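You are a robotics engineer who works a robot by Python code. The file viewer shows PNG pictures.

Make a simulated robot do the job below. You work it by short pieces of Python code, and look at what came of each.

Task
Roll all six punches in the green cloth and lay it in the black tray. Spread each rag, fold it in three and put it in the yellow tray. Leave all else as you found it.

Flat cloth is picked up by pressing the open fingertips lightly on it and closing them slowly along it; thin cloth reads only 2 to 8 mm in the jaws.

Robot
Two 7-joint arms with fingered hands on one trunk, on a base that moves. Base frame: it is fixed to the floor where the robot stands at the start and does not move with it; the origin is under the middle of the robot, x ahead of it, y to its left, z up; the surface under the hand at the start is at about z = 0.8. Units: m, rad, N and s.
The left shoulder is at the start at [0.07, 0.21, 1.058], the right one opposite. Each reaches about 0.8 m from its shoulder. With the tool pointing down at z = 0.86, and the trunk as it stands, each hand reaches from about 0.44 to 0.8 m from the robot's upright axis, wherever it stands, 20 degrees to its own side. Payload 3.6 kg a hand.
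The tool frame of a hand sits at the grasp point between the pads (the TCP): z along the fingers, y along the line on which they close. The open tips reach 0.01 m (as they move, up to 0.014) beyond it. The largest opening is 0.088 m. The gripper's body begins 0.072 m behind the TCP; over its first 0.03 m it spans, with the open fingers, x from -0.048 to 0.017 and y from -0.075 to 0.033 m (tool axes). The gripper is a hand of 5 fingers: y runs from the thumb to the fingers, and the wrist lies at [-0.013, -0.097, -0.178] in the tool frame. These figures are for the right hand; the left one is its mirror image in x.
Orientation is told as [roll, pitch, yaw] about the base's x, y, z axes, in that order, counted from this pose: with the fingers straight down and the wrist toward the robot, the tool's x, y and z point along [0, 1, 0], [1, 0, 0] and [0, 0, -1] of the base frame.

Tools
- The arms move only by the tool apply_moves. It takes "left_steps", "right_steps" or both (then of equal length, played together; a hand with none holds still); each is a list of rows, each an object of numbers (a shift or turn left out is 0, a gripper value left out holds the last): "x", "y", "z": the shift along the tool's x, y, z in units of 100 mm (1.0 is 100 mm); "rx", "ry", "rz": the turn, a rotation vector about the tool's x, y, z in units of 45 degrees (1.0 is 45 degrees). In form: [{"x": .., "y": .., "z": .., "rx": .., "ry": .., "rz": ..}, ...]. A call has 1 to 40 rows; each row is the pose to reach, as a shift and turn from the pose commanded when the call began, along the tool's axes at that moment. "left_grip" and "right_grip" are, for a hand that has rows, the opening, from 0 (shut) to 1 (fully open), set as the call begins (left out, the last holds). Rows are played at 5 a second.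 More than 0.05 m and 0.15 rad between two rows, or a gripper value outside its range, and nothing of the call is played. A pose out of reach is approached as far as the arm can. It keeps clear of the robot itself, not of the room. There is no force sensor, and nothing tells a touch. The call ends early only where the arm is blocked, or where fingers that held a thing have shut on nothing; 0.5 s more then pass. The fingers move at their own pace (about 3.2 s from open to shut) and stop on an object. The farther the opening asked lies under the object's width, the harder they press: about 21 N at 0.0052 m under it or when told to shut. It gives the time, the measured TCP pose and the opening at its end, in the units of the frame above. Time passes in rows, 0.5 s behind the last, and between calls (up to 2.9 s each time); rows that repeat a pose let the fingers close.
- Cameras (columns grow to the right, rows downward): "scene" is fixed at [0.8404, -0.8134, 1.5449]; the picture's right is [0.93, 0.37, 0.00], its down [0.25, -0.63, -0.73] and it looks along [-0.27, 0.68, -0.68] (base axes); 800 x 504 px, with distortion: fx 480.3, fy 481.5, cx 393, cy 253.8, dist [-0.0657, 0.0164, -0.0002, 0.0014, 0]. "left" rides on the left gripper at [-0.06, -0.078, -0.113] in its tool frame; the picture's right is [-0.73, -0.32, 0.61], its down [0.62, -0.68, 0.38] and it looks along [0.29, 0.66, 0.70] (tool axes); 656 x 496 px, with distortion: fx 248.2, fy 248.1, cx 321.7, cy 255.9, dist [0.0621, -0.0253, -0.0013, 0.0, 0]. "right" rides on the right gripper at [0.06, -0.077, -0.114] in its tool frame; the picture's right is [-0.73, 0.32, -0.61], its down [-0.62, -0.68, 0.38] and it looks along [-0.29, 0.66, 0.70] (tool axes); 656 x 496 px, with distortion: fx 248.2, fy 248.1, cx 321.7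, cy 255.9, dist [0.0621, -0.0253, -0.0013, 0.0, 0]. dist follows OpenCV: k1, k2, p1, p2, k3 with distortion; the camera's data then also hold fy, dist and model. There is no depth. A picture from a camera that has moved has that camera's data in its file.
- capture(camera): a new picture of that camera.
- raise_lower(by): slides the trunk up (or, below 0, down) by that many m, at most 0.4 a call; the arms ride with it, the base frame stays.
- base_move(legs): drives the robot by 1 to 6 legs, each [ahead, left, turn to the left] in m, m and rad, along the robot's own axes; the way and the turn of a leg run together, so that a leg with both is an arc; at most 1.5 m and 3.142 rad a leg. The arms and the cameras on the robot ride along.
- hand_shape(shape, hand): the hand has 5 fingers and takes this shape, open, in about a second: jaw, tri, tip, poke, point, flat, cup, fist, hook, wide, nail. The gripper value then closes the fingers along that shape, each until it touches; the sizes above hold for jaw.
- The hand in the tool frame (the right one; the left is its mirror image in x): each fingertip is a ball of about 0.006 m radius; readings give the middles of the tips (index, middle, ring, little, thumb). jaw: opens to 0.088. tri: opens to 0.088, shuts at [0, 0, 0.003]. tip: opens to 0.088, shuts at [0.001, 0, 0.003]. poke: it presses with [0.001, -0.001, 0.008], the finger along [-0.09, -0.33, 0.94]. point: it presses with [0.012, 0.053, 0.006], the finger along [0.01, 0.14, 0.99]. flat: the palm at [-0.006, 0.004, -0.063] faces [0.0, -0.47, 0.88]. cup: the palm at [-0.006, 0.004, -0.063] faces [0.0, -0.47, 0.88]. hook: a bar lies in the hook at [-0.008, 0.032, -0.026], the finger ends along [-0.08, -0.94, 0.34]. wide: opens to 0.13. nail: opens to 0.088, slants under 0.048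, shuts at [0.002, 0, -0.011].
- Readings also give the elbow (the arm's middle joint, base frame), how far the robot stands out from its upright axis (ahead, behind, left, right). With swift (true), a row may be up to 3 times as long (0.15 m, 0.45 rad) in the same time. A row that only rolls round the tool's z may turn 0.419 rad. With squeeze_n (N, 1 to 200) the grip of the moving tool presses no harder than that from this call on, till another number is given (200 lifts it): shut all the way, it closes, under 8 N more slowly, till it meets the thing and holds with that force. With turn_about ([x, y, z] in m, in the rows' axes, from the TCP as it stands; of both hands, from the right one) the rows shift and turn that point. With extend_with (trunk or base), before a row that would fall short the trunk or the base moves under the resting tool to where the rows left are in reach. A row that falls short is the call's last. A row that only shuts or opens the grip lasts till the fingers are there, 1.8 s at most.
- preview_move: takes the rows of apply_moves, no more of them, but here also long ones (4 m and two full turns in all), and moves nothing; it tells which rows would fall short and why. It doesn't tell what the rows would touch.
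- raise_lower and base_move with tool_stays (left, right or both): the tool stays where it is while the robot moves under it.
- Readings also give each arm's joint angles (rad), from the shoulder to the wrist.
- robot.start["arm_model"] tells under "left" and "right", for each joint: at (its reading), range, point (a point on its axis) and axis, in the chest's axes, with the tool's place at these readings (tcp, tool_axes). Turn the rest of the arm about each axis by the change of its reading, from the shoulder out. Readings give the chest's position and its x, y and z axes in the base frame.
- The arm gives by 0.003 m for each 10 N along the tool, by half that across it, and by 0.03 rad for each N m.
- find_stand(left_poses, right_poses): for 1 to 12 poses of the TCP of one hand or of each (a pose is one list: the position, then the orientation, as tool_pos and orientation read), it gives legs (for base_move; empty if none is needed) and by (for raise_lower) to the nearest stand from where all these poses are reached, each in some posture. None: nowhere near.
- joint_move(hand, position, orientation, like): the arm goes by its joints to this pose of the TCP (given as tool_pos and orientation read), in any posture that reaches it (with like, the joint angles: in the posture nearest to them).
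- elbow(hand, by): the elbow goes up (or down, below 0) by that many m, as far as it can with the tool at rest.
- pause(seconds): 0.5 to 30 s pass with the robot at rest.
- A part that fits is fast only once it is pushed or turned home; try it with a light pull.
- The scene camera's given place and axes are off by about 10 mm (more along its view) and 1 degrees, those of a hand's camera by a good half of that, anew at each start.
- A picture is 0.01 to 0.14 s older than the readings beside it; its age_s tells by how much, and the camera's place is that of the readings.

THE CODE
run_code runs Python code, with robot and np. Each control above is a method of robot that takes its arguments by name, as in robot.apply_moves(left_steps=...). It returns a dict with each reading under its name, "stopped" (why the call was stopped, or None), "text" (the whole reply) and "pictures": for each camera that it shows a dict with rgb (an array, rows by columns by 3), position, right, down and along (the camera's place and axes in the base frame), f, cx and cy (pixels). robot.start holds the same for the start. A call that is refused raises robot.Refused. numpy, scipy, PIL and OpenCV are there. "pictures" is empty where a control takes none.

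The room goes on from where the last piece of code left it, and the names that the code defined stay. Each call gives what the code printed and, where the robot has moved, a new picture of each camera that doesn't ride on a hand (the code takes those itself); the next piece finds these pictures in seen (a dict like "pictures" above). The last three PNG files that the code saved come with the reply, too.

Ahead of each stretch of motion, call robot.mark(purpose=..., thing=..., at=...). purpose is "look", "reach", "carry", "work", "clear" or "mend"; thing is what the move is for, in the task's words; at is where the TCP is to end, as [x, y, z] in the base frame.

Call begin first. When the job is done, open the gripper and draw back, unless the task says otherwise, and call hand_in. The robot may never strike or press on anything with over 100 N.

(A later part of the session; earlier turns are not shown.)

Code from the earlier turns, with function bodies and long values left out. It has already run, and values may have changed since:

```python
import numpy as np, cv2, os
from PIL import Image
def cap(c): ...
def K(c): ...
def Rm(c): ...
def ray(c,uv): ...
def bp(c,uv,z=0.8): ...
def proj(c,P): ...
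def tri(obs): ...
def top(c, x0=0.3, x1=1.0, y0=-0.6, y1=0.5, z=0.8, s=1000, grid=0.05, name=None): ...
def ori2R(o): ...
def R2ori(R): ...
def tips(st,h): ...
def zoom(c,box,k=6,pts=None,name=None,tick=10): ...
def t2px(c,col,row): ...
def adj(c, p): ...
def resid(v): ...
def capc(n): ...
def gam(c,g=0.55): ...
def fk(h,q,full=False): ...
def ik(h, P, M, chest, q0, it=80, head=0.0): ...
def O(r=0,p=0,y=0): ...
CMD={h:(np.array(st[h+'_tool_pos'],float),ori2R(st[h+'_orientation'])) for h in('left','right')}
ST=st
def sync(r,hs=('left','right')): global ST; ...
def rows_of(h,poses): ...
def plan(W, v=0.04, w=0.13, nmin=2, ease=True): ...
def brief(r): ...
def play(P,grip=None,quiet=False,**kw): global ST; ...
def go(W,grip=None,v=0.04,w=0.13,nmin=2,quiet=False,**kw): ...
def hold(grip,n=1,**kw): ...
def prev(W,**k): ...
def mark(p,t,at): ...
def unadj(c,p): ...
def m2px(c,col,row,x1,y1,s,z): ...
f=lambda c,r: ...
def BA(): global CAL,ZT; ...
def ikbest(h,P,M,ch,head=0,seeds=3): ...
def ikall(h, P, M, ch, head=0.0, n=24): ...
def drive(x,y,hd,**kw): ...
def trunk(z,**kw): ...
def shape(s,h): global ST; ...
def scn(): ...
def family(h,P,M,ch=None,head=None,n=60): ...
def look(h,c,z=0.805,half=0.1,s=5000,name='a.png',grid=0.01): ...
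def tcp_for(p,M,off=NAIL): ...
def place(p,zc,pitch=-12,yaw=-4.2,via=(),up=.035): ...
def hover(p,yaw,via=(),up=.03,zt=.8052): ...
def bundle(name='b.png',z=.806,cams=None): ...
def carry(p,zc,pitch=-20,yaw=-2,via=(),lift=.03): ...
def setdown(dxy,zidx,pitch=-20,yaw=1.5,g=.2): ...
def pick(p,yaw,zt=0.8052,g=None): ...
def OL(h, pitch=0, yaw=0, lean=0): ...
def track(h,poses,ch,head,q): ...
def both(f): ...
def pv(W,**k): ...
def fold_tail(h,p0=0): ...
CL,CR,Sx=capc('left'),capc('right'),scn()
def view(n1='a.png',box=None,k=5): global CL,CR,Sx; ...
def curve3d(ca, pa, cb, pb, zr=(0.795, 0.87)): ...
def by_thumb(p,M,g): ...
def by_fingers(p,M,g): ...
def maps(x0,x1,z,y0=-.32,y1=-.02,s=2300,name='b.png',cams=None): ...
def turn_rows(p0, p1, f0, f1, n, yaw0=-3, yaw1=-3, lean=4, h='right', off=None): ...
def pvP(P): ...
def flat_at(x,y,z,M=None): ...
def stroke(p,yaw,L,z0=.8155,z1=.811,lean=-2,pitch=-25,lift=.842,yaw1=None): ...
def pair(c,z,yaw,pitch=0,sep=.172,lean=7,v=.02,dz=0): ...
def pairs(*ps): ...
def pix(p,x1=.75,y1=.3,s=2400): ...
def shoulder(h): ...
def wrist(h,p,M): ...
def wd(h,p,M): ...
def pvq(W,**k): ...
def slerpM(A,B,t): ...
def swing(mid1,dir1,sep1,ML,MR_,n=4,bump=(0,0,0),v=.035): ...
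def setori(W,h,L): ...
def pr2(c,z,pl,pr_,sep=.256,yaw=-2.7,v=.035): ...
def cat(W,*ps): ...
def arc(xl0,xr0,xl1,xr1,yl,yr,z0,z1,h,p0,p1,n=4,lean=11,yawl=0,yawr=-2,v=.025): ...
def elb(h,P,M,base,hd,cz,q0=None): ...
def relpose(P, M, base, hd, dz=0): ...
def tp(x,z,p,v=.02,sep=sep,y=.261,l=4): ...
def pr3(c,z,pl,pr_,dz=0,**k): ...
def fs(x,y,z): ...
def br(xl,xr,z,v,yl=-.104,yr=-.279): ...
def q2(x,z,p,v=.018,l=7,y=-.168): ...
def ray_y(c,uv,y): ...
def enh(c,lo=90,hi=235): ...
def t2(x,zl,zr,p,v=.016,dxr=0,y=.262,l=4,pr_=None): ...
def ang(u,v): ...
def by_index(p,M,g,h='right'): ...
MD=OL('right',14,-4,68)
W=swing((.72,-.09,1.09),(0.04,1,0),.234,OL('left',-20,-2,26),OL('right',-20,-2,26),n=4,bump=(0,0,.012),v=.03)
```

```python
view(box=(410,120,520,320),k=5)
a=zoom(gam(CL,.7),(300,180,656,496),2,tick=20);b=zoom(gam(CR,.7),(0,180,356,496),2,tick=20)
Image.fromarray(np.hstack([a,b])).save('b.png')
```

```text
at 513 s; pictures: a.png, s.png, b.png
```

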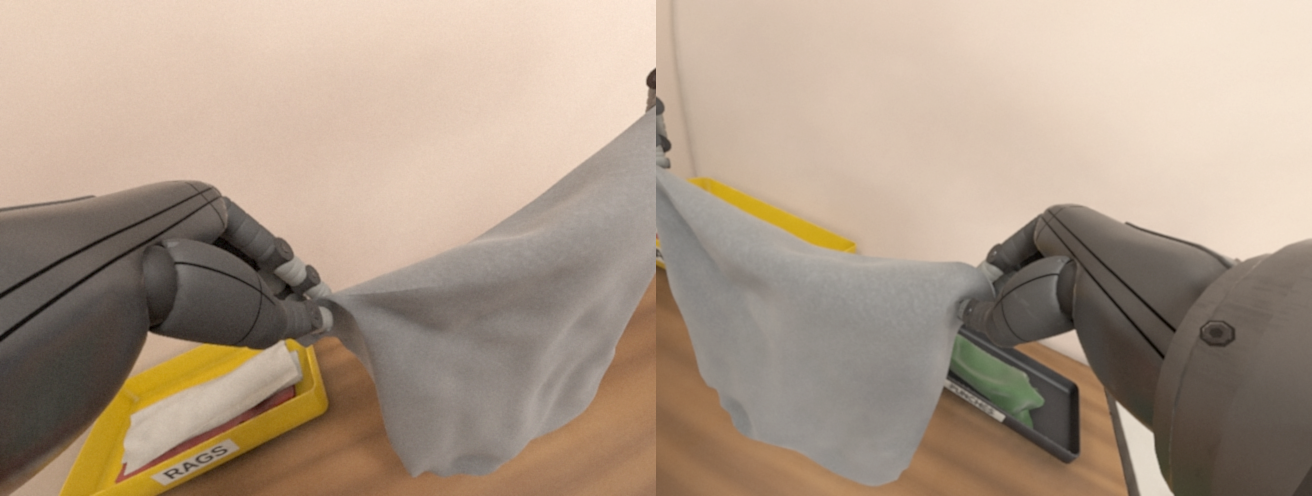

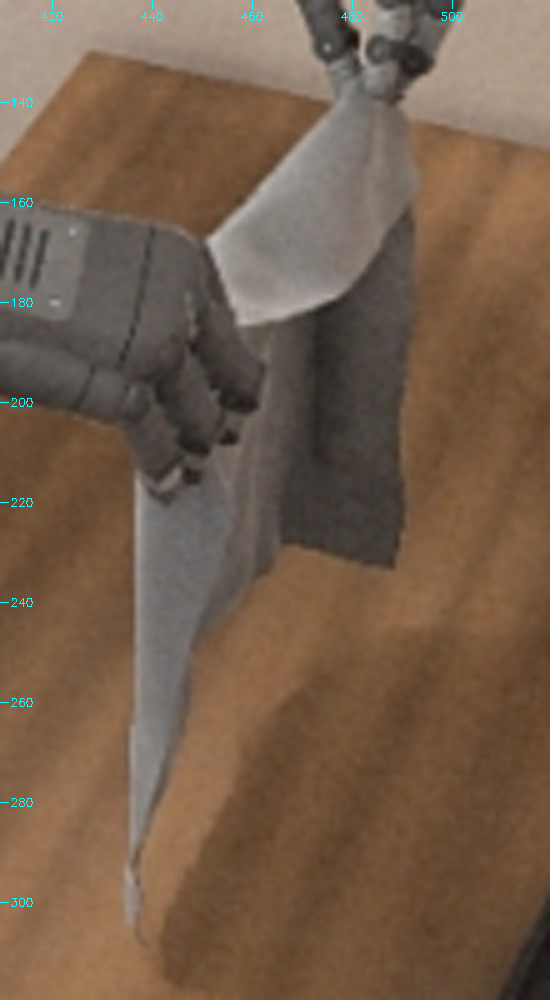

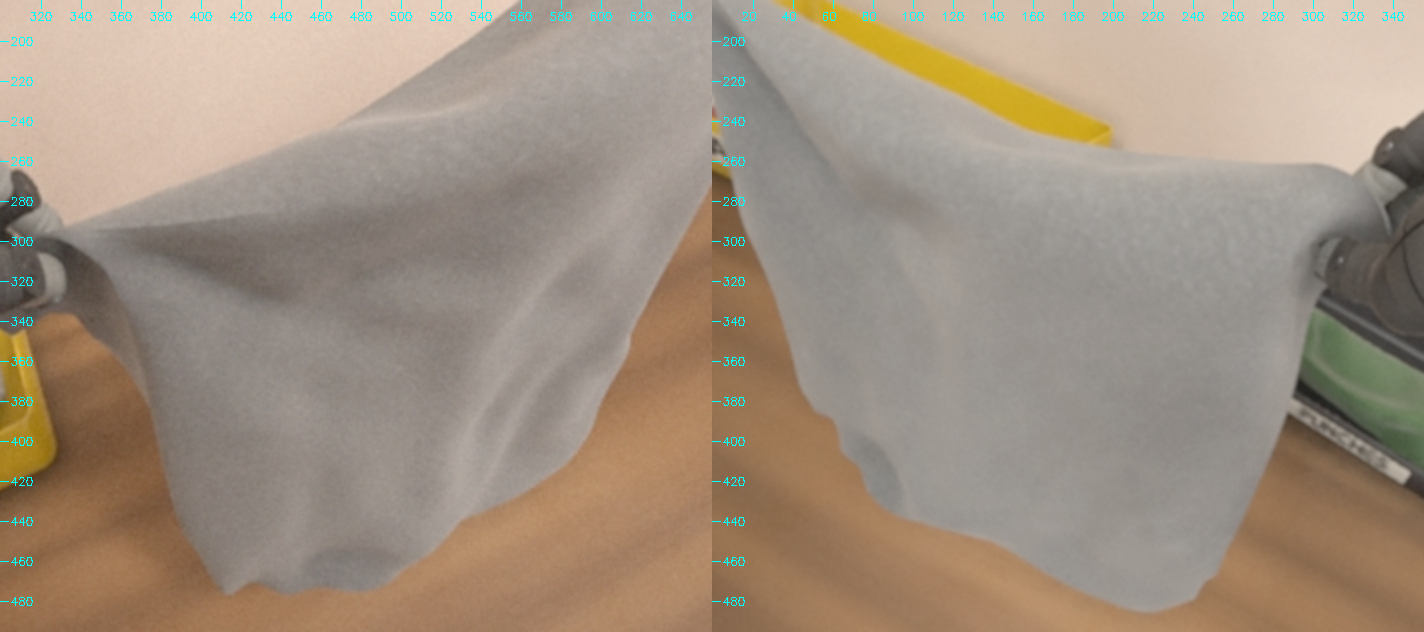

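```python
PL,PR=CMD['left'][0],CMD['right'][0]
print(CL['position'],CR['position'])
for nm,uv,P in [('B',(488.5,233),PL),('fold',(466,228),PL),('A',(438.5,308),PR),('a mid',(491,195),PL),('C',(493,157),PL)]:
    d=ray(Sx,uv)[0];o=np.array(Sx['position']);print(nm)
    for y in np.arange(-.08,.081,.02)+(P[1]-0.02 if P is PL else P[1]):
        t=(y-o[1])/d[1];p=o+t*d;print('   ',p.round(3),round(np.linalg.norm(p-P),3),proj(CL,p)[0].round(0),proj(CR,p)[0].round(0))
print(curve3d(CL,[(412,477),(440,476),(480,475),(510,460),(530,440),(560,425),(585,408),(598,385),(614,355)],CR,[(45,372),(60,387),(64,405),(76,420),(95,437),(140,450),(190,480),(220,486),(242,478),(253,465)],zr=(.8,.92)).round(3))
```

```text
[0.6185 0.0248 1.1733] [ 0.5959 -0.2015  1.1886]
B
    [ 0.776 -0.073  0.934] 0.192 [437. 338.] [173. 327.]
    [ 0.775 -0.053  0.918] 0.196 [424. 358.] [155. 332.]
    [ 0.773 -0.033  0.901] 0.204 [411. 377.] [137. 336.]
    [ 0.771 -0.013  0.885] 0.214 [399. 396.] [120. 340.]
    [0.769 0.007 0.868] 0.227 [387. 414.] [104. 344.]
    [0.767 0.027 0.852] 0.242 [376. 432.] [ 88. 348.]
    [0.765 0.047 0.835] 0.259 [364. 450.] [ 73. 352.]
    [0.763 0.067 0.819] 0.277 [353. 467.] [ 59. 355.]
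    [0.761 0.087 0.802] 0.296 [343. 483.] [ 46. 358.]
fold
    [ 0.73  -0.073  0.934] 0.186 [474. 375.] [137. 362.]
    [ 0.727 -0.053  0.917] 0.191 [459. 400.] [116. 367.]
    [ 0.724 -0.033  0.9  ] 0.199 [444. 423.] [ 95. 372.]
    [ 0.721 -0.013  0.884] 0.21 [430. 446.] [ 75. 377.]
    [0.718 0.007 0.867] 0.224 [416. 468.] [ 57. 382.]
    [0.715 0.027 0.851] 0.239 [402. 490.] [ 39. 386.]
    [0.712 0.047 0.834] 0.257 [389. 511.] [ 23. 389.]
    [0.709 0.067 0.818] 0.276 [376. 532.] [  8. 393.]
    [0.706 0.087 0.801] 0.296 [364. 551.] [ -6. 396.]
A
    [ 0.737 -0.287  0.924] 0.185 [651. 275.] [343. 447.]
    [ 0.733 -0.267  0.901] 0.199 [635. 303.] [316. 454.]
    [ 0.729 -0.247  0.877] 0.217 [619. 330.] [290. 461.]
    [ 0.724 -0.227  0.853] 0.238 [604. 356.] [266. 468.]
    [ 0.72  -0.207  0.83 ] 0.26 [590. 381.] [242. 475.]
    [ 0.716 -0.187  0.806] 0.284 [576. 404.] [221. 481.]
    [ 0.712 -0.167  0.783] 0.31 [563. 427.] [200. 487.]
    [ 0.708 -0.147  0.759] 0.336 [550. 449.] [180. 492.]
    [ 0.704 -0.127  0.736] 0.363 [537. 469.] [162. 497.]
a mid
    [ 0.768 -0.073  1.025] 0.127 [432. 275.] [171. 266.]
    [ 0.766 -0.053  1.011] 0.12 [416. 299.] [149. 271.]
    [ 0.764 -0.033  0.997] 0.118 [400. 322.] [127. 276.]
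    [ 0.762 -0.013  0.983] 0.12 [384. 345.] [106. 281.]
    [0.76  0.007 0.969] 0.128 [369. 367.] [ 86. 285.]
    [0.758 0.027 0.954] 0.14 [355. 389.] [ 67. 289.]
    [0.755 0.047 0.94 ] 0.154 [340. 410.] [ 49. 294.]
    [0.753 0.067 0.926] 0.171 [326. 431.] [ 32. 297.]
    [0.751 0.087 0.912] 0.19 [313. 452.] [ 16. 301.]
C
    [ 0.76  -0.073  1.105] 0.107 [428. 188.] [167. 185.]
    [ 0.758 -0.053  1.093] 0.087 [406. 218.] [139. 190.]
    [ 0.755 -0.033  1.081] 0.068 [385. 246.] [112. 196.]
    [ 0.753 -0.013  1.069] 0.053 [364. 274.] [ 86. 201.]
    [0.751 0.007 1.057] 0.046 [345. 302.] [ 61. 206.]
    [0.748 0.027 1.045] 0.051 [326. 328.] [ 37. 211.]
    [0.746 0.047 1.033] 0.064 [307. 355.] [ 15. 216.]
    [0.744 0.067 1.021] 0.082 [288. 381.] [ -5. 220.]
    [0.741 0.087 1.009] 0.102 [269. 407.] [-24. 225.]
[[ 0.723  0.013  0.84   0.083]
 [ 0.709 -0.01   0.855  0.166]
 [ 0.703 -0.048  0.825  0.288]
 [ 0.691 -0.068  0.867  0.048]
 [ 0.712 -0.12   0.802  0.015]
 [ 0.688 -0.114  0.889  0.385]
 [ 0.706 -0.18   0.824  0.044]
 [ 0.712 -0.203  0.838  0.057]
 [ 0.712 -0.212  0.881  0.216]]
at 513 s; pictures: none, as the robot has not moved
```

```python
print(curve3d(CL,[(370,280),(400,268),(435,255),(470,241),(510,213),(555,180),(600,148)],CR,[(0,170),(15,180),(50,200),(100,226),(150,246),(200,256),(250,260),(300,261)],zr=(1.0,1.13)).round(3))
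print(curve3d(CL,[(380,293),(430,287),(470,280)],CR,[(15,195),(45,245),(70,275),(105,290)],zr=(1.0,1.13)).round(3))
print(curve3d(Sx,[(472,144),(465,152),(458,160),(451,167)],CR,[(0,170),(15,180),(50,200),(100,226),(150,246),(200,256),(250,260),(300,261)],zr=(1.0,1.13)).round(3))
print(curve3d(Sx,[(486,170),(478,179),(468,183),(458,184.5)],CL,[(470,241),(510,213),(555,180),(600,148),(650,108)],zr=(1.0,1.13)).round(3))
print(shoulder('left'),shoulder('right'))
for bx in(.14,.10,.06):
    dx=.2484-bx
    print(bx,[[round(float(wd('left',np.array([x+dx,.04,z]),OL('left',p,0,l))),3) for p in(-20,-5,10)] for x,z,l in[(.49,1.06,20),(.55,1.02,16),(.62,.95,12),(.76,.82,8)]])
```

```text
[[ 0.715 -0.004  1.093  0.072]
 [ 0.71  -0.019  1.097  0.052]
 [ 0.707 -0.036  1.097  0.109]
 [ 0.743 -0.088  1.063  0.016]
 [ 0.741 -0.117  1.071  0.065]
 [ 0.735 -0.142  1.084  0.063]
 [ 0.727 -0.162  1.097  0.482]]
[[ 0.716 -0.008  1.082  2.215]
 [ 0.704 -0.029  1.082  0.606]
 [ 0.697 -0.045  1.082  0.25 ]]
[[ 0.712 -0.024  1.094  0.379]
 [ 0.706 -0.057  1.094  0.51 ]
 [ 0.702 -0.091  1.096  0.221]
 [ 0.698 -0.127  1.102  0.036]]
[[ 0.752 -0.077  1.079 30.304]
 [ 0.742 -0.089  1.064  0.173]
 [ 0.733 -0.139  1.086  0.369]
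 [ 0.724 -0.178  1.105  0.569]]
[0.3278 0.1253 1.3206] [ 0.3093 -0.2942  1.3205]
0.14 [[0.188, 0.193, 0.22], [0.255, 0.263, 0.291], [0.351, 0.358, 0.384], [0.539, 0.546, 0.571]]
0.1 [[0.216, 0.227, 0.258], [0.285, 0.297, 0.327], [0.38, 0.391, 0.42], [0.569, 0.578, 0.604]]
0.06 [[0.248, 0.263, 0.296], [0.317, 0.332, 0.365], [0.412, 0.425, 0.456], [0.6, 0.611, 0.639]]
at 513 s; pictures: none, as the robot has not moved
```

```python
SEP=.239
def lay(x,z,p,l,ang,v=.02,dx=0,y=-.075,off=.024):
    # right pinch at (x,z); left pinch 'off' farther down the cloth (ang: 0 = hanging, 90 = flat toward the robot)
    q=pr2((x+dx,y),z,(p,0,l),(p,0,l),sep=SEP,yaw=0,v=v);a=np.radians(ang)
    q['left']=(q['left'][0]+[-off*np.sin(a),0,-off*np.cos(a)],)+q['left'][1:];return q
def laypath(dx):
    return [lay(.47,1.078,8,18,0,.03,dx),lay(.49,1.056,8,16,0,.012,dx),lay(.54,1.036,6,14,8,.014,dx),lay(.61,.975,-4,11,22,.02,dx),lay(.69,.897,-16,9,40,.02,dx),lay(.728,.858,-24,8,56,.015,dx)]
dx=.2484-.07
Wt=cat({},*laypath(dx))
print(pvq(Wt))
for h in Wt: print([round(float(wd(h,w[0],w[1])),3) for w in Wt[h]])
Wt=cat(Wt,lay(.752,.816,-28,8,90,.02,dx));print(pvq(Wt))
```

```text
(True, 33, 'every row is in reach')
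[0.264, 0.29, 0.336, 0.4, 0.49, 0.537]
[0.276, 0.301, 0.35, 0.415, 0.508, 0.559]
(False, 36, 'right hand would fall short: row 36 (row 36: the arm is stretched; short by 0.004 m and 0.0 rad; the last pose is in reach with the trunk moved by -0.1 m; with extend_wit')
at 513 s; pictures: scene
```

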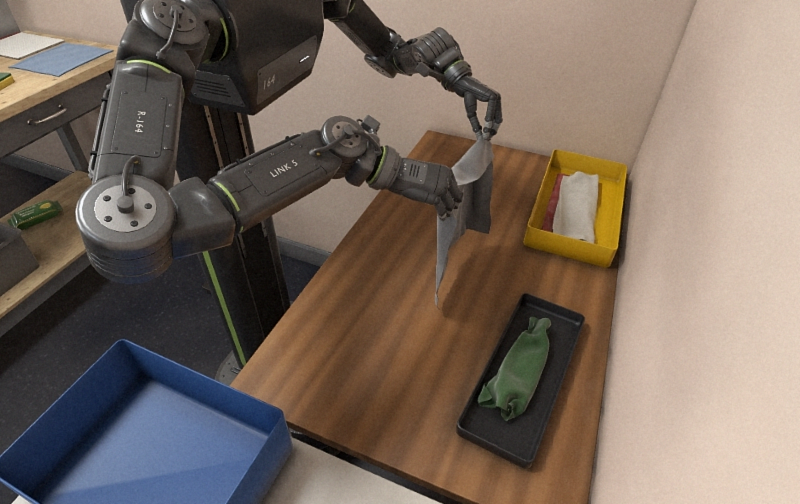

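```python
mark('carry','grey rag',[.47,-.195,1.078])
q=lay(.47,1.078,8,18,0,.02)
W={h:[relpose(q[h][0],q[h][1],(.07,-.075),0)+(.02,)] for h in q}
print(pvq(W,w=.08))
r=go(W,w=.08,quiet=True)
r=drive(.07,-.075,0)
view(box=(320,90,480,290),k=5)
```

```text
(True, 8, 'every row is in reach')
t=518.0 stopped=None
 l [0.4732 0.0456 1.0542] ori[-17.7   8.   -1.2] w=0.0000 el[0.27 0.37 1.17] q[ 0.6   0.94 -0.86  2.41  0.73 -1.4   1.29]
 r [ 0.4733 -0.1943  1.0769] ori[18.1  7.9  0. ] w=0.0000 el[ 0.3  -0.54  1.25] q[ 1.12  1.06 -1.35  2.43  0.83 -1.25  1.52] 
 chest [0.0769, -0.0732, 1.3198] base [0.0739, -0.0706, -0.004]
at 518 s; pictures: scene, a.png, s.png
```

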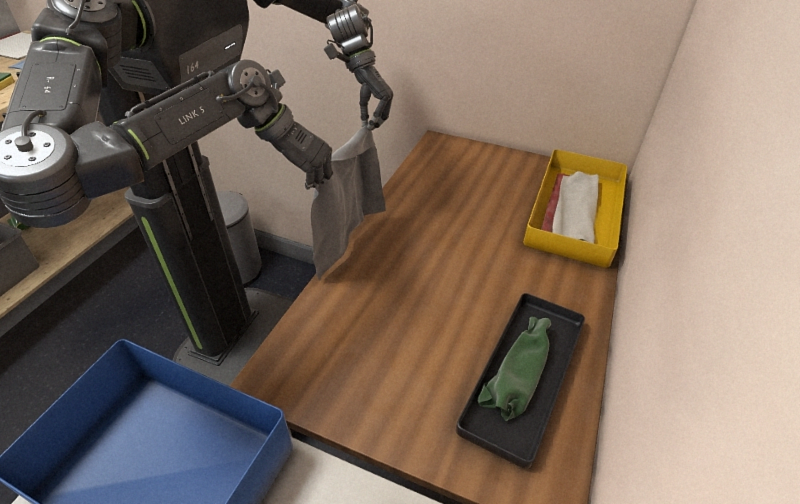

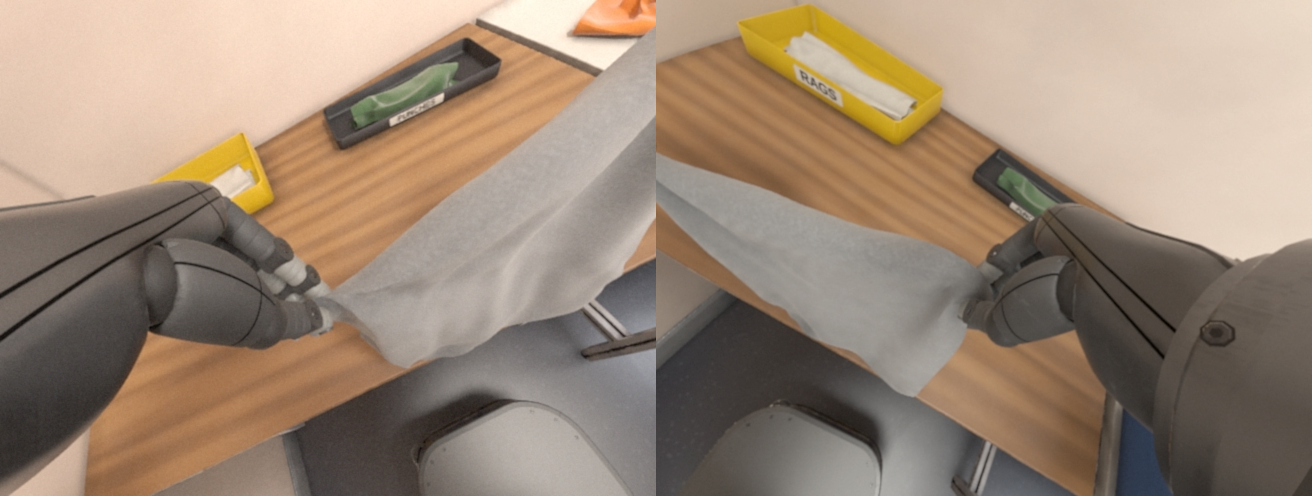

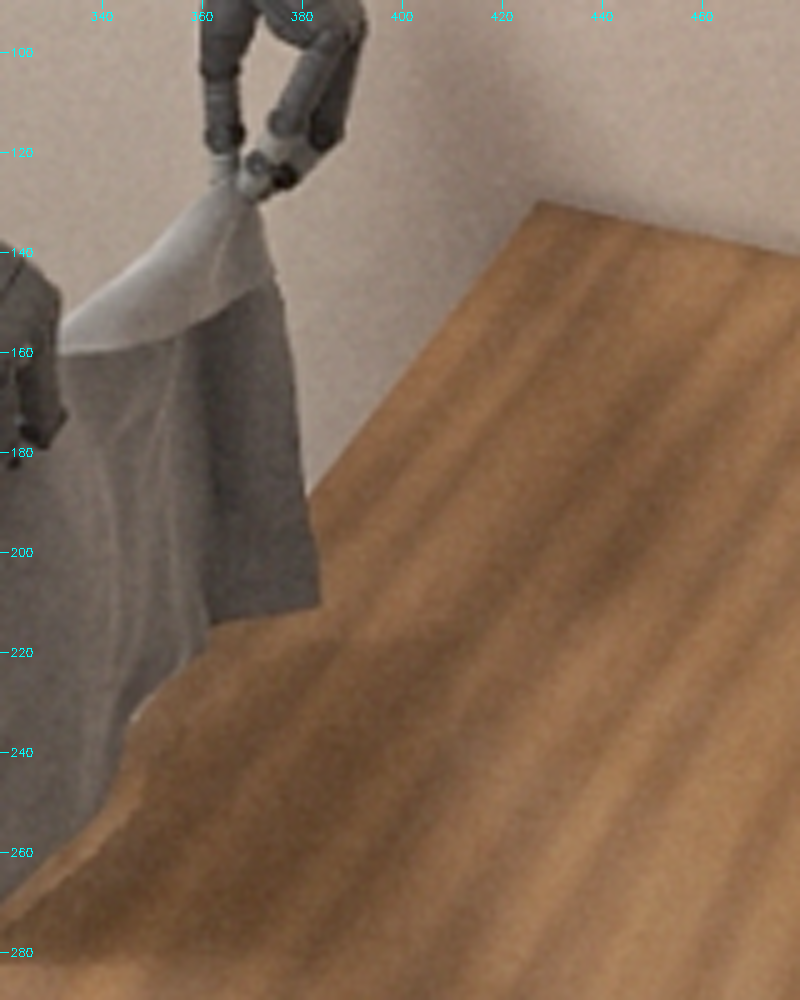

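```python
view(box=(300,90,460,290),k=5)
print(CMD['left'][0],CMD['right'][0])
```

```text
[0.4732 0.0456 1.0542] [ 0.4733 -0.1943  1.0769]
at 520 s; pictures: a.png, s.png
```

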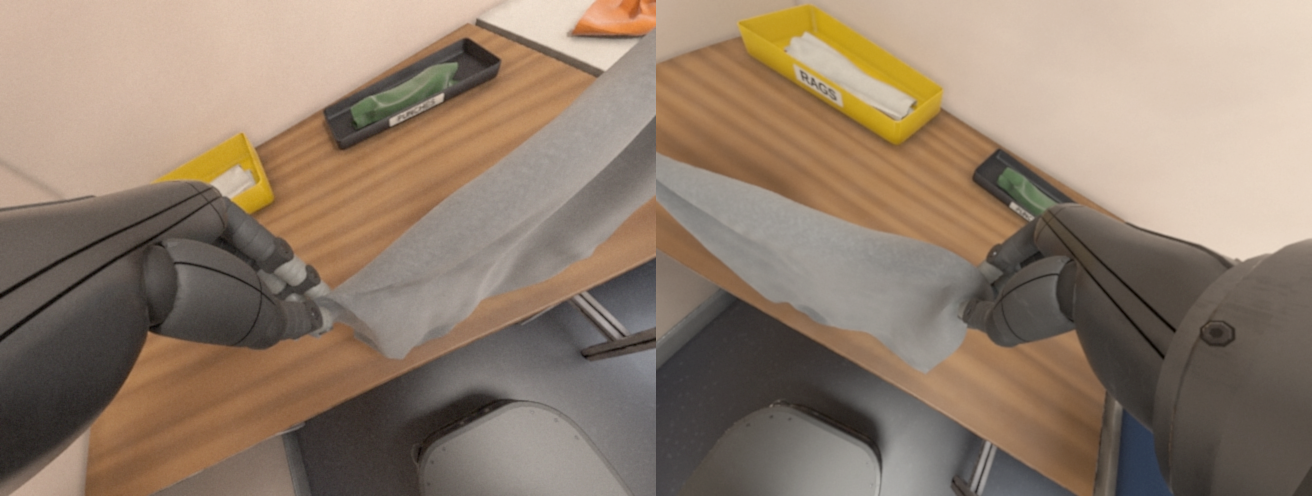

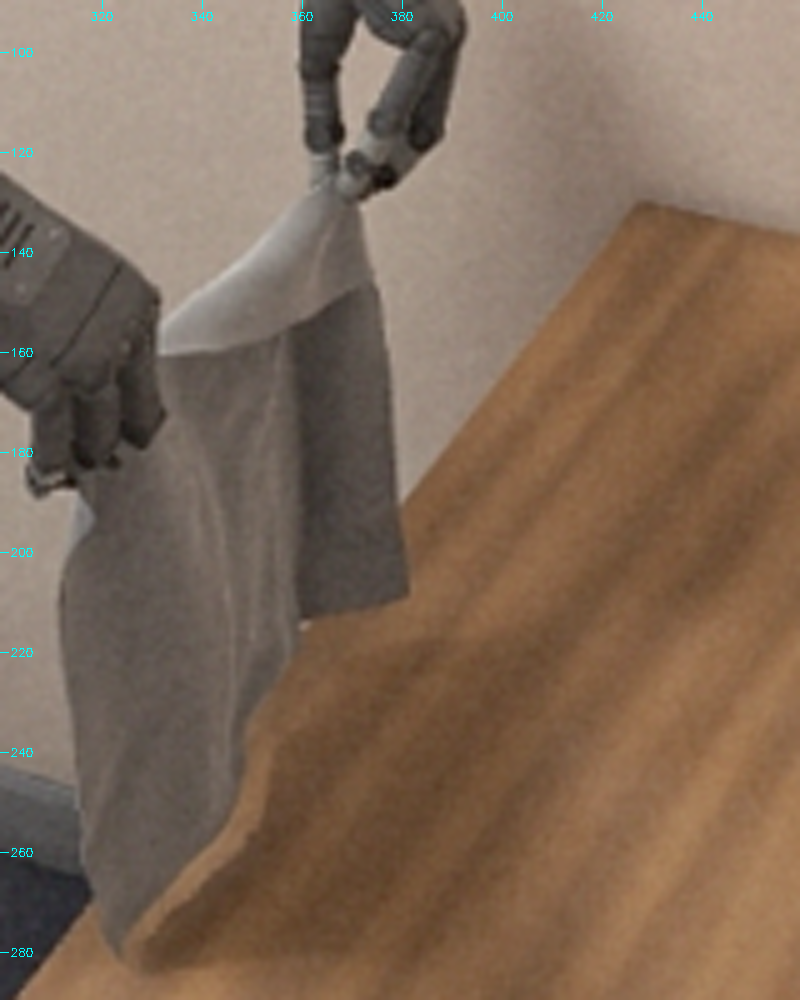

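```python
for nm,uv in [('B',(381,208.5)),('fold',(359,214)),('mid',(349,237)),('m2',(344,254)),('A',(325,283))]:
    print(nm,[ (bp(Sx,uv,z).round(3).tolist(),proj(CL,bp(Sx,uv,z))[0].round(0).tolist()) for z in(.81,.825,.84)])
zoom(gam(CL,.9),(300,250,500,400),5,name='b.png',tick=20)
```

```text
B [([0.488, 0.074, 0.81], [350.0, 355.0]), ([0.495, 0.056, 0.825], [357.0, 342.0]), ([0.502, 0.037, 0.84], [364.0, 328.0])]
fold [([0.445, 0.033, 0.81], [393.0, 373.0]), ([0.453, 0.016, 0.825], [401.0, 359.0]), ([0.461, -0.001, 0.84], [409.0, 344.0])]
mid [([0.457, -0.055, 0.81], [448.0, 330.0]), ([0.465, -0.071, 0.825], [456.0, 316.0]), ([0.473, -0.086, 0.84], [465.0, 301.0])]
m2 [([0.471, -0.113, 0.81], [481.0, 300.0]), ([0.479, -0.127, 0.825], [490.0, 285.0]), ([0.486, -0.141, 0.84], [499.0, 270.0])]
A [([0.471, -0.209, 0.81], [551.0, 262.0]), ([0.478, -0.222, 0.825], [560.0, 248.0]), ([0.486, -0.234, 0.84], [570.0, 232.0])]
at 520 s; pictures: b.png
```

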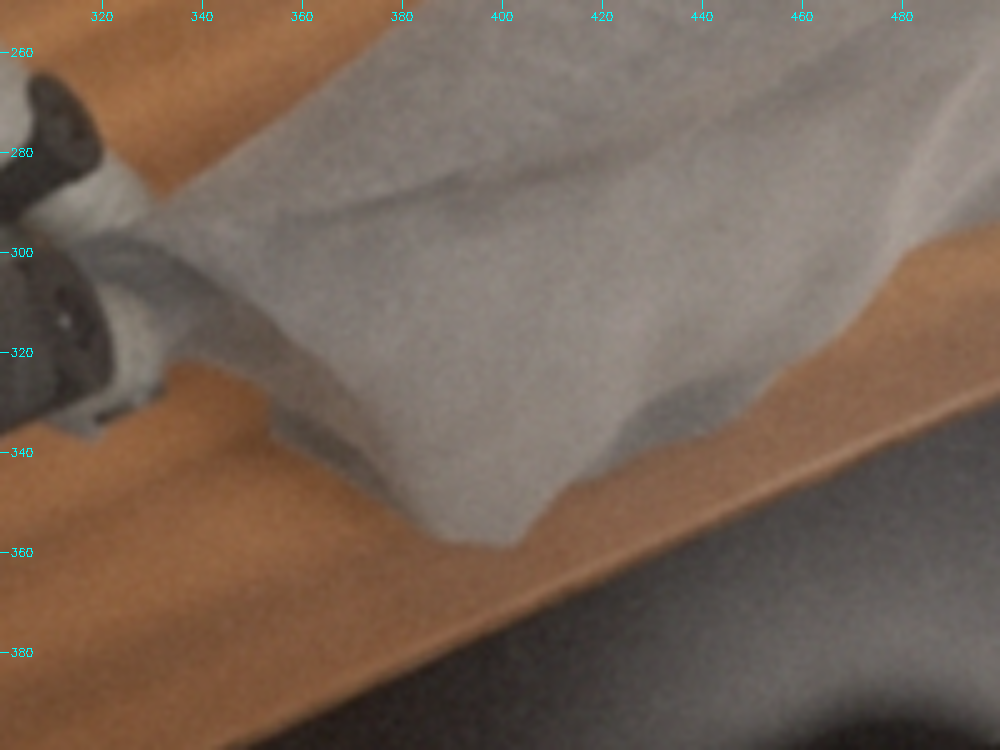

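```python
mark('work','grey rag',[.755,-.215,.816])
W=cat({},lay(.495,1.056,8,16,0,.009,y=-.08),lay(.545,1.034,6,14,8,.012,y=-.092),lay(.595,.99,-2,12,18,.016,y=-.098))
r=go(W)
view(box=(300,90,460,300),k=5)
```

```text
t=524.3 stopped=None
 l [0.5865 0.0214 0.968 ] ori[-12.1  -2.1  -0.2] w=0.0000 el[0.33 0.32 1.16] q[ 0.8   0.74 -1.24  1.93  0.41 -1.11  1.31]
 r [ 0.5944 -0.2168  0.9914] ori[12.1 -2.1  0.1] w=0.0000 el[ 0.33 -0.5   1.21] q[ 1.01  0.89 -1.42  1.96  0.55 -1.    1.35] 
 chest [0.0766, -0.0733, 1.3197] base [0.0739, -0.0706, -0.004]
at 524 s; pictures: scene, a.png, s.png
```

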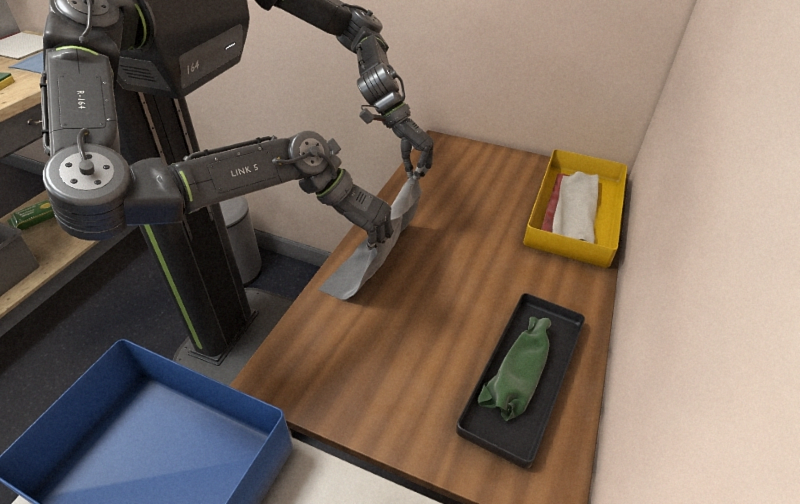

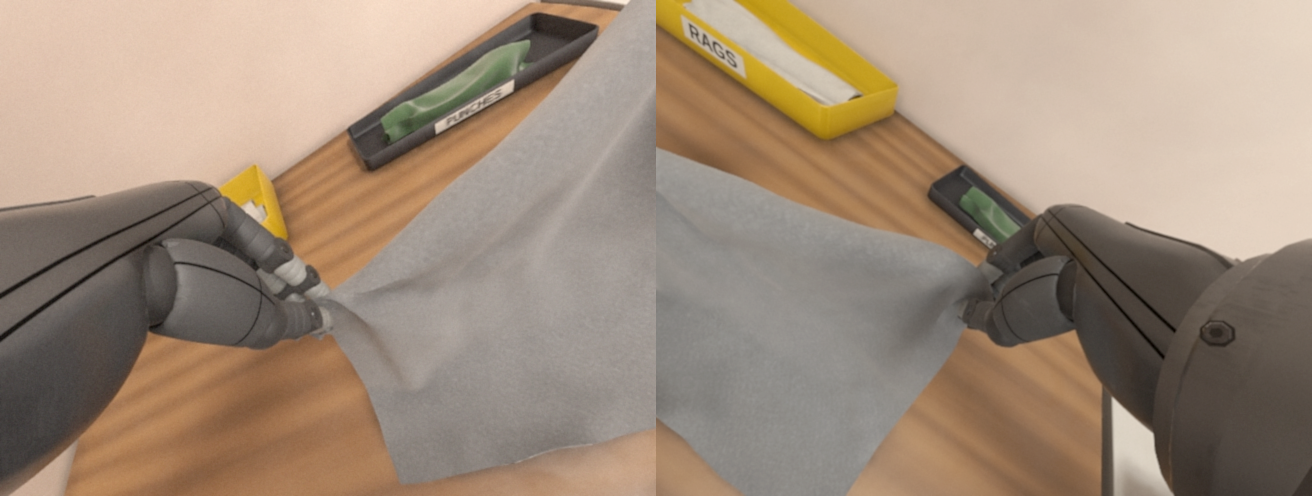

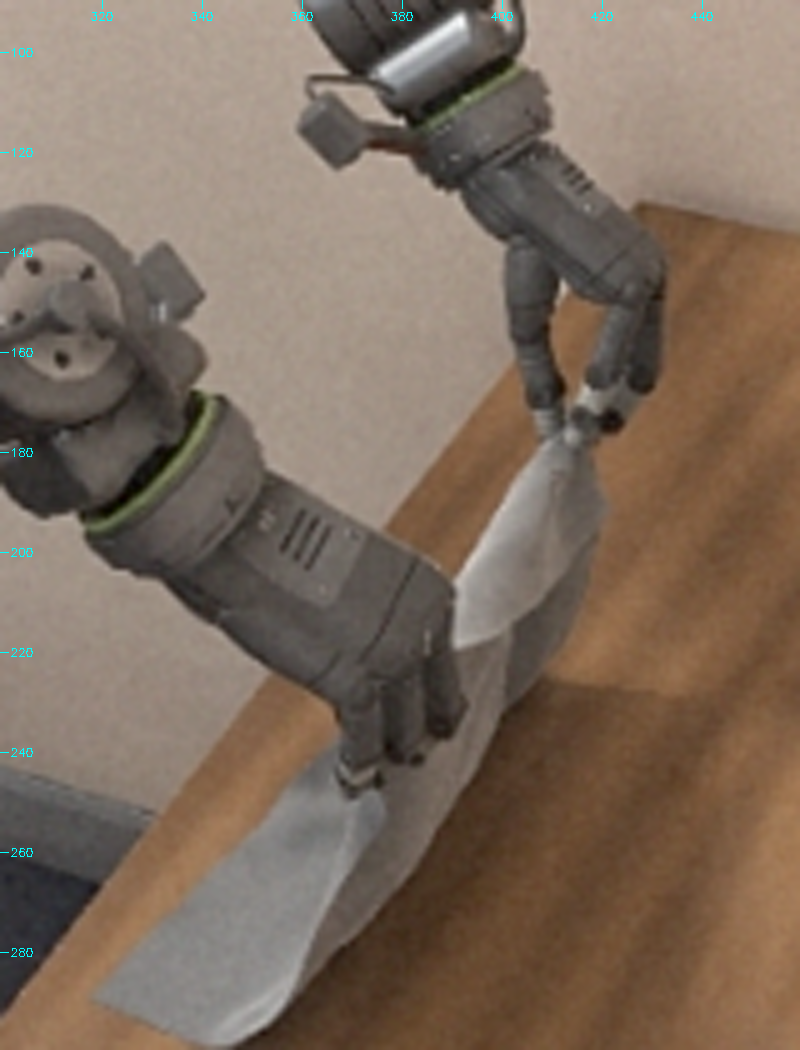

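```python
print('B',bp(CL,(402,484),.803).round(3),'A',bp(Sx,(318,289),.803).round(3))
W=cat({},lay(.645,.945,-10,10,30,.022,y=-.098),lay(.69,.897,-18,9,42,.02,y=-.098),lay(.724,.862,-26,8,56,.014,y=-.098))
print(pvq(W))
r=go(W)
view(box=(300,140,500,340),k=5)
```

```text
B [0.51  0.058 0.803] A [ 0.461 -0.225  0.803]
(True, 11, 'every row is in reach')
t=527.1 stopped=None
 l [0.703 0.021 0.849] ori[ -7.9 -26.1   0.1] w=0.0000 el[0.32 0.22 1.08] q[ 0.61  0.36 -1.14  1.14 -0.51 -0.57  1.65]
 r [ 0.723  -0.2171  0.8628] ori[  8.  -26.   -0.2] w=0.0000 el[ 0.34 -0.4   1.11] q[ 0.71  0.46 -1.23  1.12 -0.43 -0.49  1.7 ] 
 chest [0.0769, -0.0733, 1.3198] base [0.0739, -0.0706, -0.004]
at 527 s; pictures: scene, a.png, s.png
```

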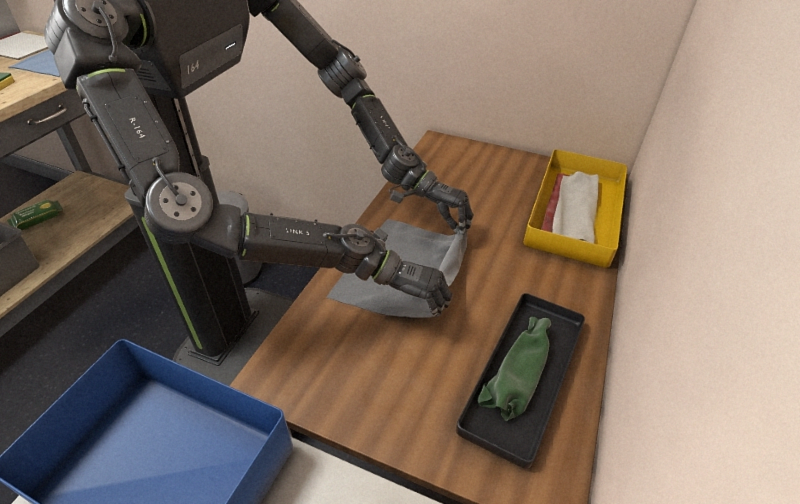

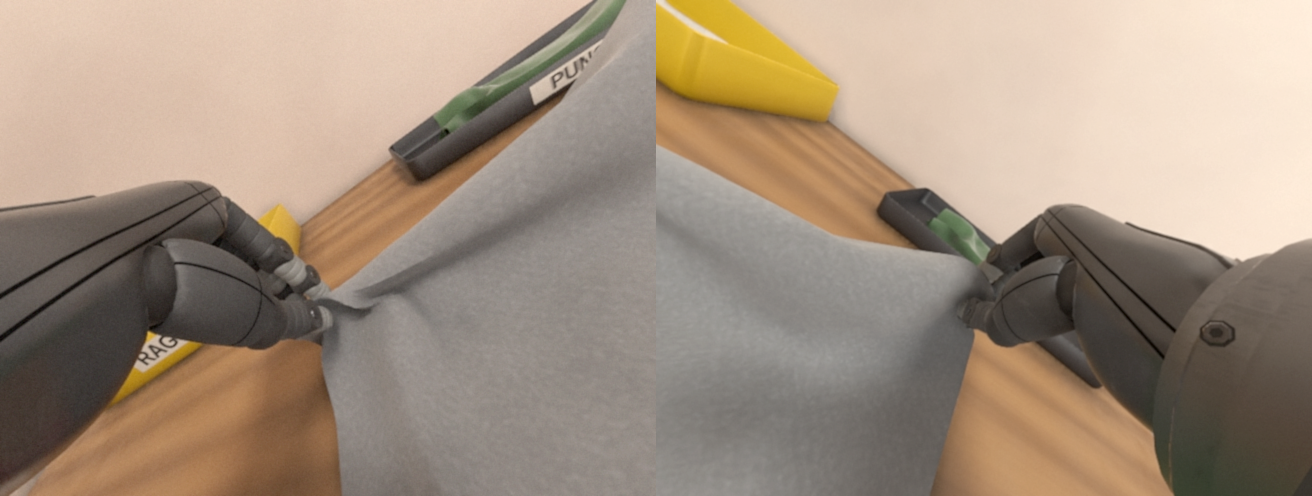

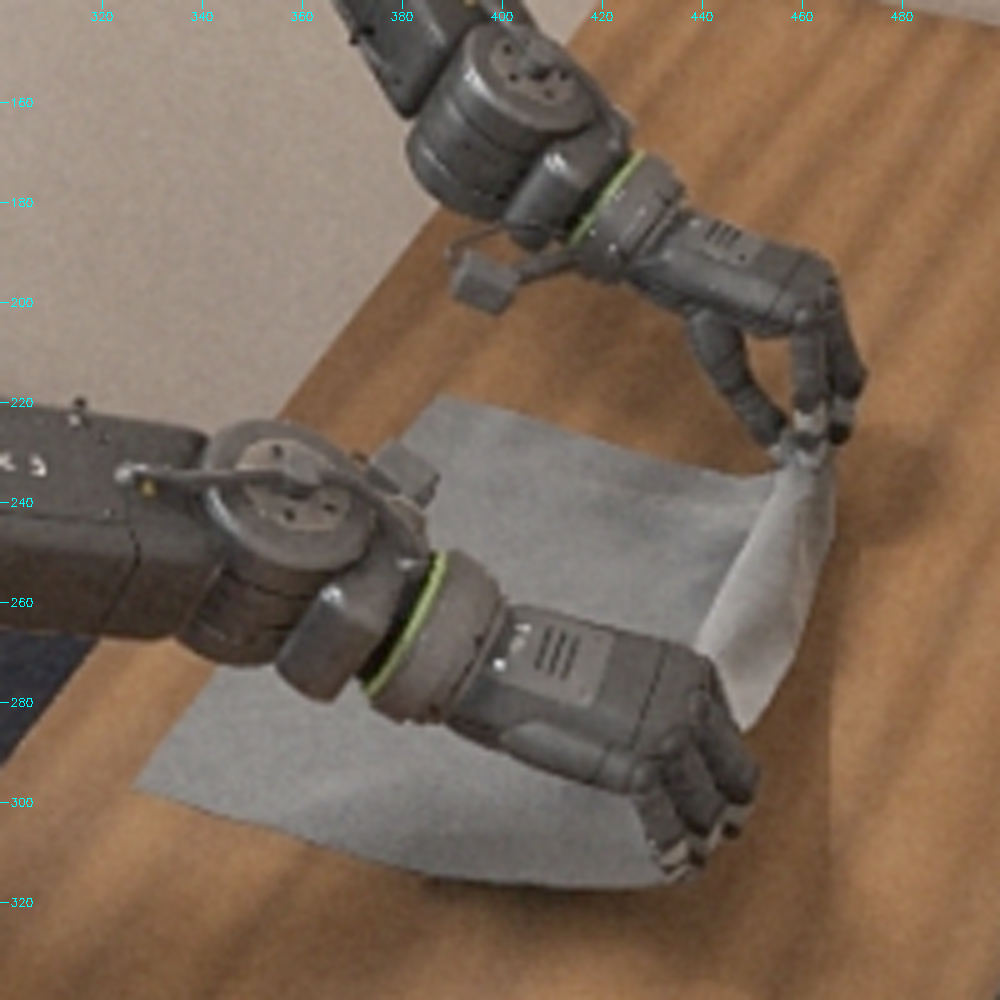

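```python
PL=CMD['left'][0]
for nm,uv in [('C',(466.5,247)),('hem',(458,272)),('hem2',(449,286))]:
    print(nm,[(bp(Sx,uv,z).round(3).tolist(),round(np.linalg.norm(bp(Sx,uv,z)-PL),3)) for z in(.803,.812,.82,.83,.845)])
print('B',bp(Sx,(387.5,218),.803).round(3),'A',bp(Sx,(326.5,297),.803).round(3))
zoom(gam(Sx,.8),(430,210,490,300),11,name='s.png')
```

```text
C [([0.724, 0.018, 0.803], np.float64(0.05)), ([0.725, 0.008, 0.812], np.float64(0.044)), ([0.727, -0.001, 0.82], np.float64(0.043)), ([0.728, -0.012, 0.83], np.float64(0.046)), ([0.731, -0.029, 0.845], np.float64(0.057))]
hem [([0.726, -0.069, 0.803], np.float64(0.104)), ([0.728, -0.078, 0.812], np.float64(0.109)), ([0.729, -0.086, 0.82], np.float64(0.114)), ([0.731, -0.096, 0.83], np.float64(0.122)), ([0.733, -0.111, 0.845], np.float64(0.136))]
hem2 [([0.719, -0.117, 0.803], np.float64(0.146)), ([0.721, -0.125, 0.812], np.float64(0.152)), ([0.722, -0.133, 0.82], np.float64(0.158)), ([0.724, -0.142, 0.83], np.float64(0.166)), ([0.726, -0.156, 0.845], np.float64(0.179))]
B [0.514 0.052 0.803] A [ 0.488 -0.239  0.803]
at 527 s; pictures: s.png
```

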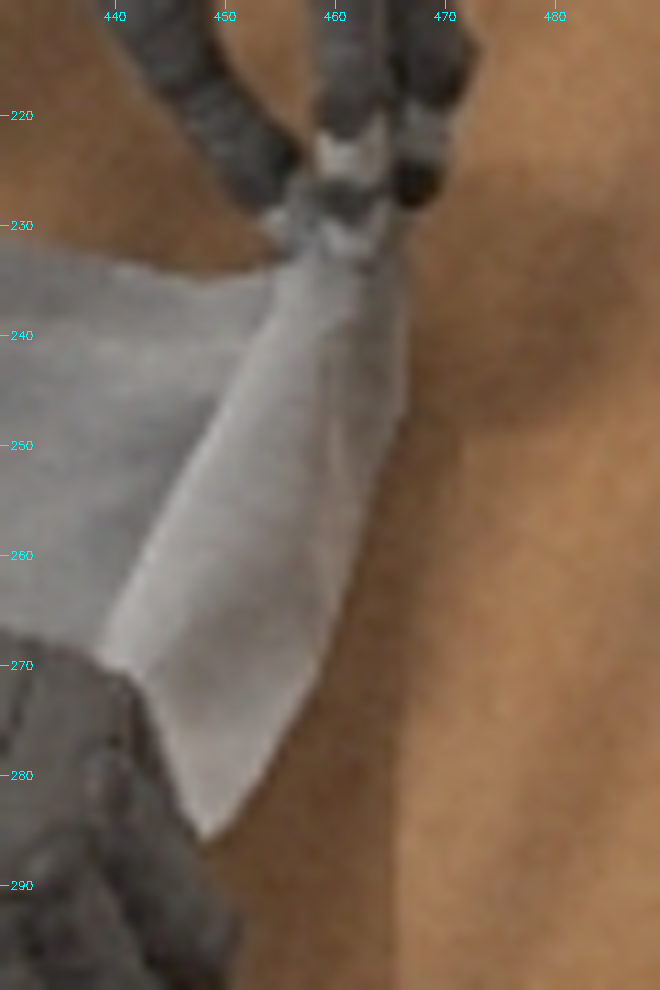

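```python
r=drive(.235,-.085,0,tool_stays='both')
def two(pl,pr_,p,l=8,v=.008,yaw=0): return {'left':(np.array(pl,float),OL('left',p,yaw,l),v),'right':(np.array(pr_,float),OL('right',p,yaw,l),v)}
W=cat({},two((.718,.022,.858),(.738,-.217,.861),-39,v=.01),two((.713,.022,.835),(.738,-.217,.838),-39,v=.007),two((.712,.022,.822),(.740,-.217,.824),-37,v=.007))
print(pvq(W,w=.08))
r=go(W,w=.08)
view(box=(320,180,500,340),k=5)
```

```text
t=531.0 stopped=None
 l [0.7057 0.0226 0.8497] ori[ -7.9 -26.1   0. ] w=0.0000 el[0.39 0.29 1.07] q[ 0.3   0.65 -1.19  1.74 -0.68 -0.87  1.72]
 r [ 0.7259 -0.2159  0.8634] ori[  7.8 -26.1   0.1] w=0.0000 el[ 0.42 -0.48  1.1 ] q[ 0.42  0.72 -1.28  1.75 -0.6  -0.87  1.77] 
 chest [0.2393, -0.0872, 1.3193] base [0.2362, -0.0881, 0.006]
(True, 10, 'every row is in reach')
t=533.4 stopped=None
 l [0.7121 0.0216 0.8223] ori[ -8.  -37.1   0. ] w=0.0000 el[0.38 0.26 1.05] q[ 0.22  0.55 -1.17  1.51 -1.15 -0.83  2.05]
 r [ 0.7398 -0.2167  0.824 ] ori[  7.8 -37.1   0.3] w=0.0000 el[ 0.4  -0.44  1.07] q[ 0.33  0.59 -1.24  1.45 -1.1  -0.81  2.12] 
 chest [0.2383, -0.0873, 1.3193] base [0.236, -0.0881, 0.006]
at 533 s; pictures: scene, a.png, s.png
```

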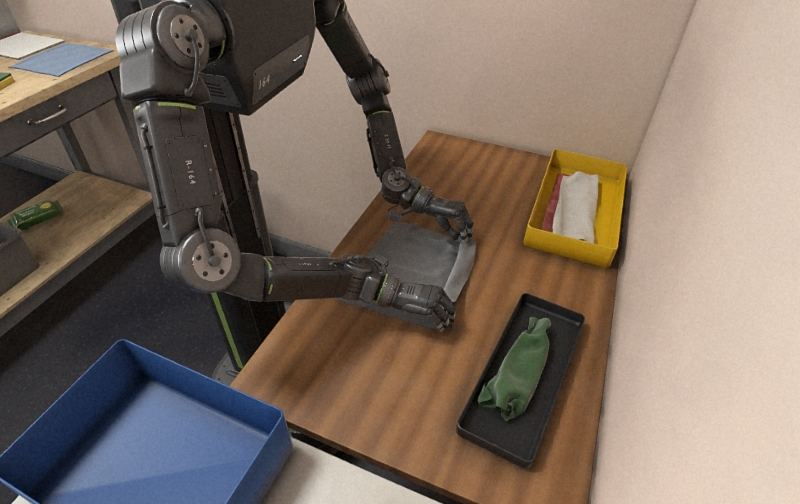

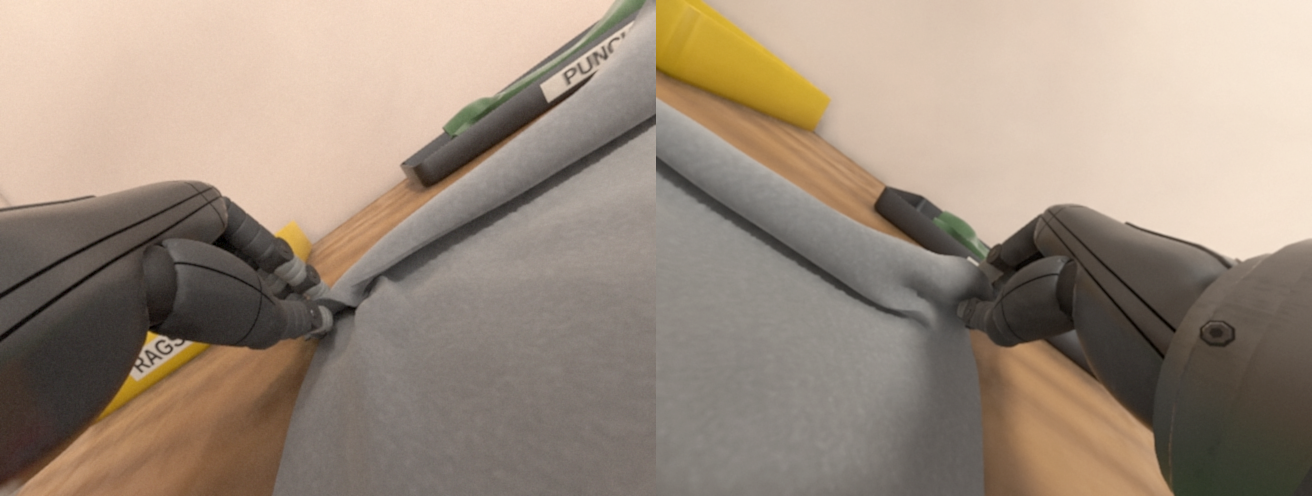

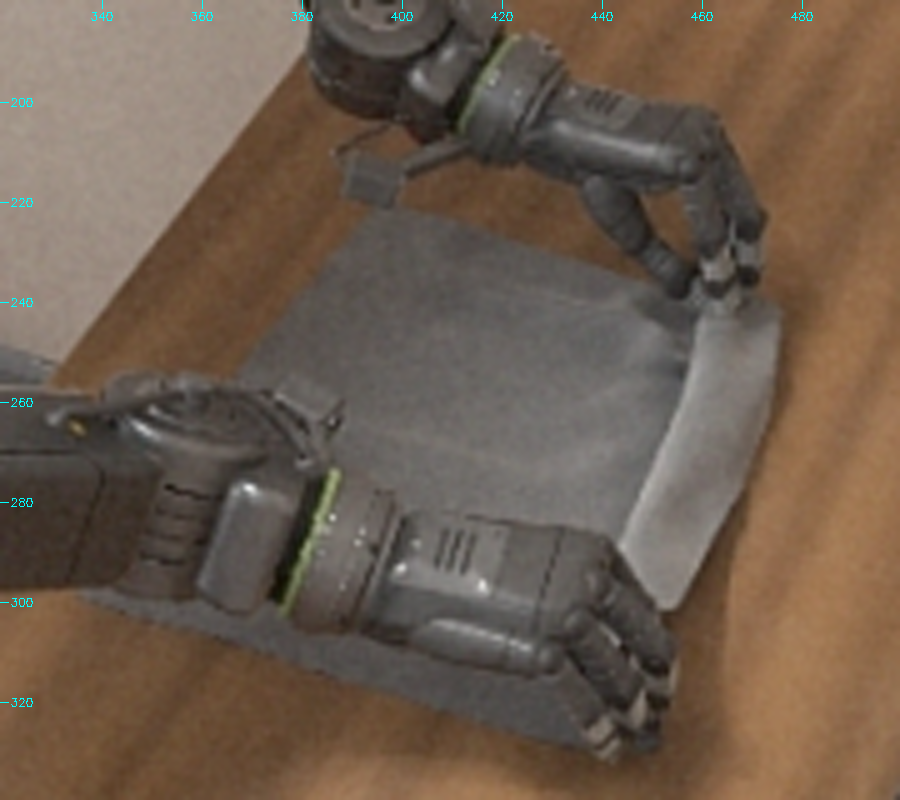

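```python
mark('clear','grey rag',[.755,-.22,.845])
W=cat({},two((.722,.022,.817),(.749,-.217,.818),-20,v=.004),two((.730,.022,.817),(.755,-.217,.818),-12,v=.005),two((.738,.026,.845),(.758,-.222,.845),-10,v=.012))
r=go(W,w=.07,grip={'left':.37,'right':.37})
view(box=(320,180,500,350),k=5)
maps(.46,.84,.803,y0=-.32,y1=.14)
```

```text
t=536.2 stopped=None
 l [0.7378 0.0262 0.8454] ori[ -7.8 -10.1   0.1] w=0.0302 el[0.44 0.28 1.1 ] q[ 0.51  0.64 -1.22  1.67 -0.09 -0.87  1.43]
 r [ 0.7573 -0.2223  0.8454] ori[  8.  -10.   -0.1] w=0.0307 el[ 0.46 -0.47  1.12] q[ 0.63  0.69 -1.34  1.62 -0.04 -0.8   1.5 ] 
 chest [0.2389, -0.0873, 1.3191] base [0.236, -0.0881, 0.006]
at 536 s; pictures: scene, a.png, s.png
```

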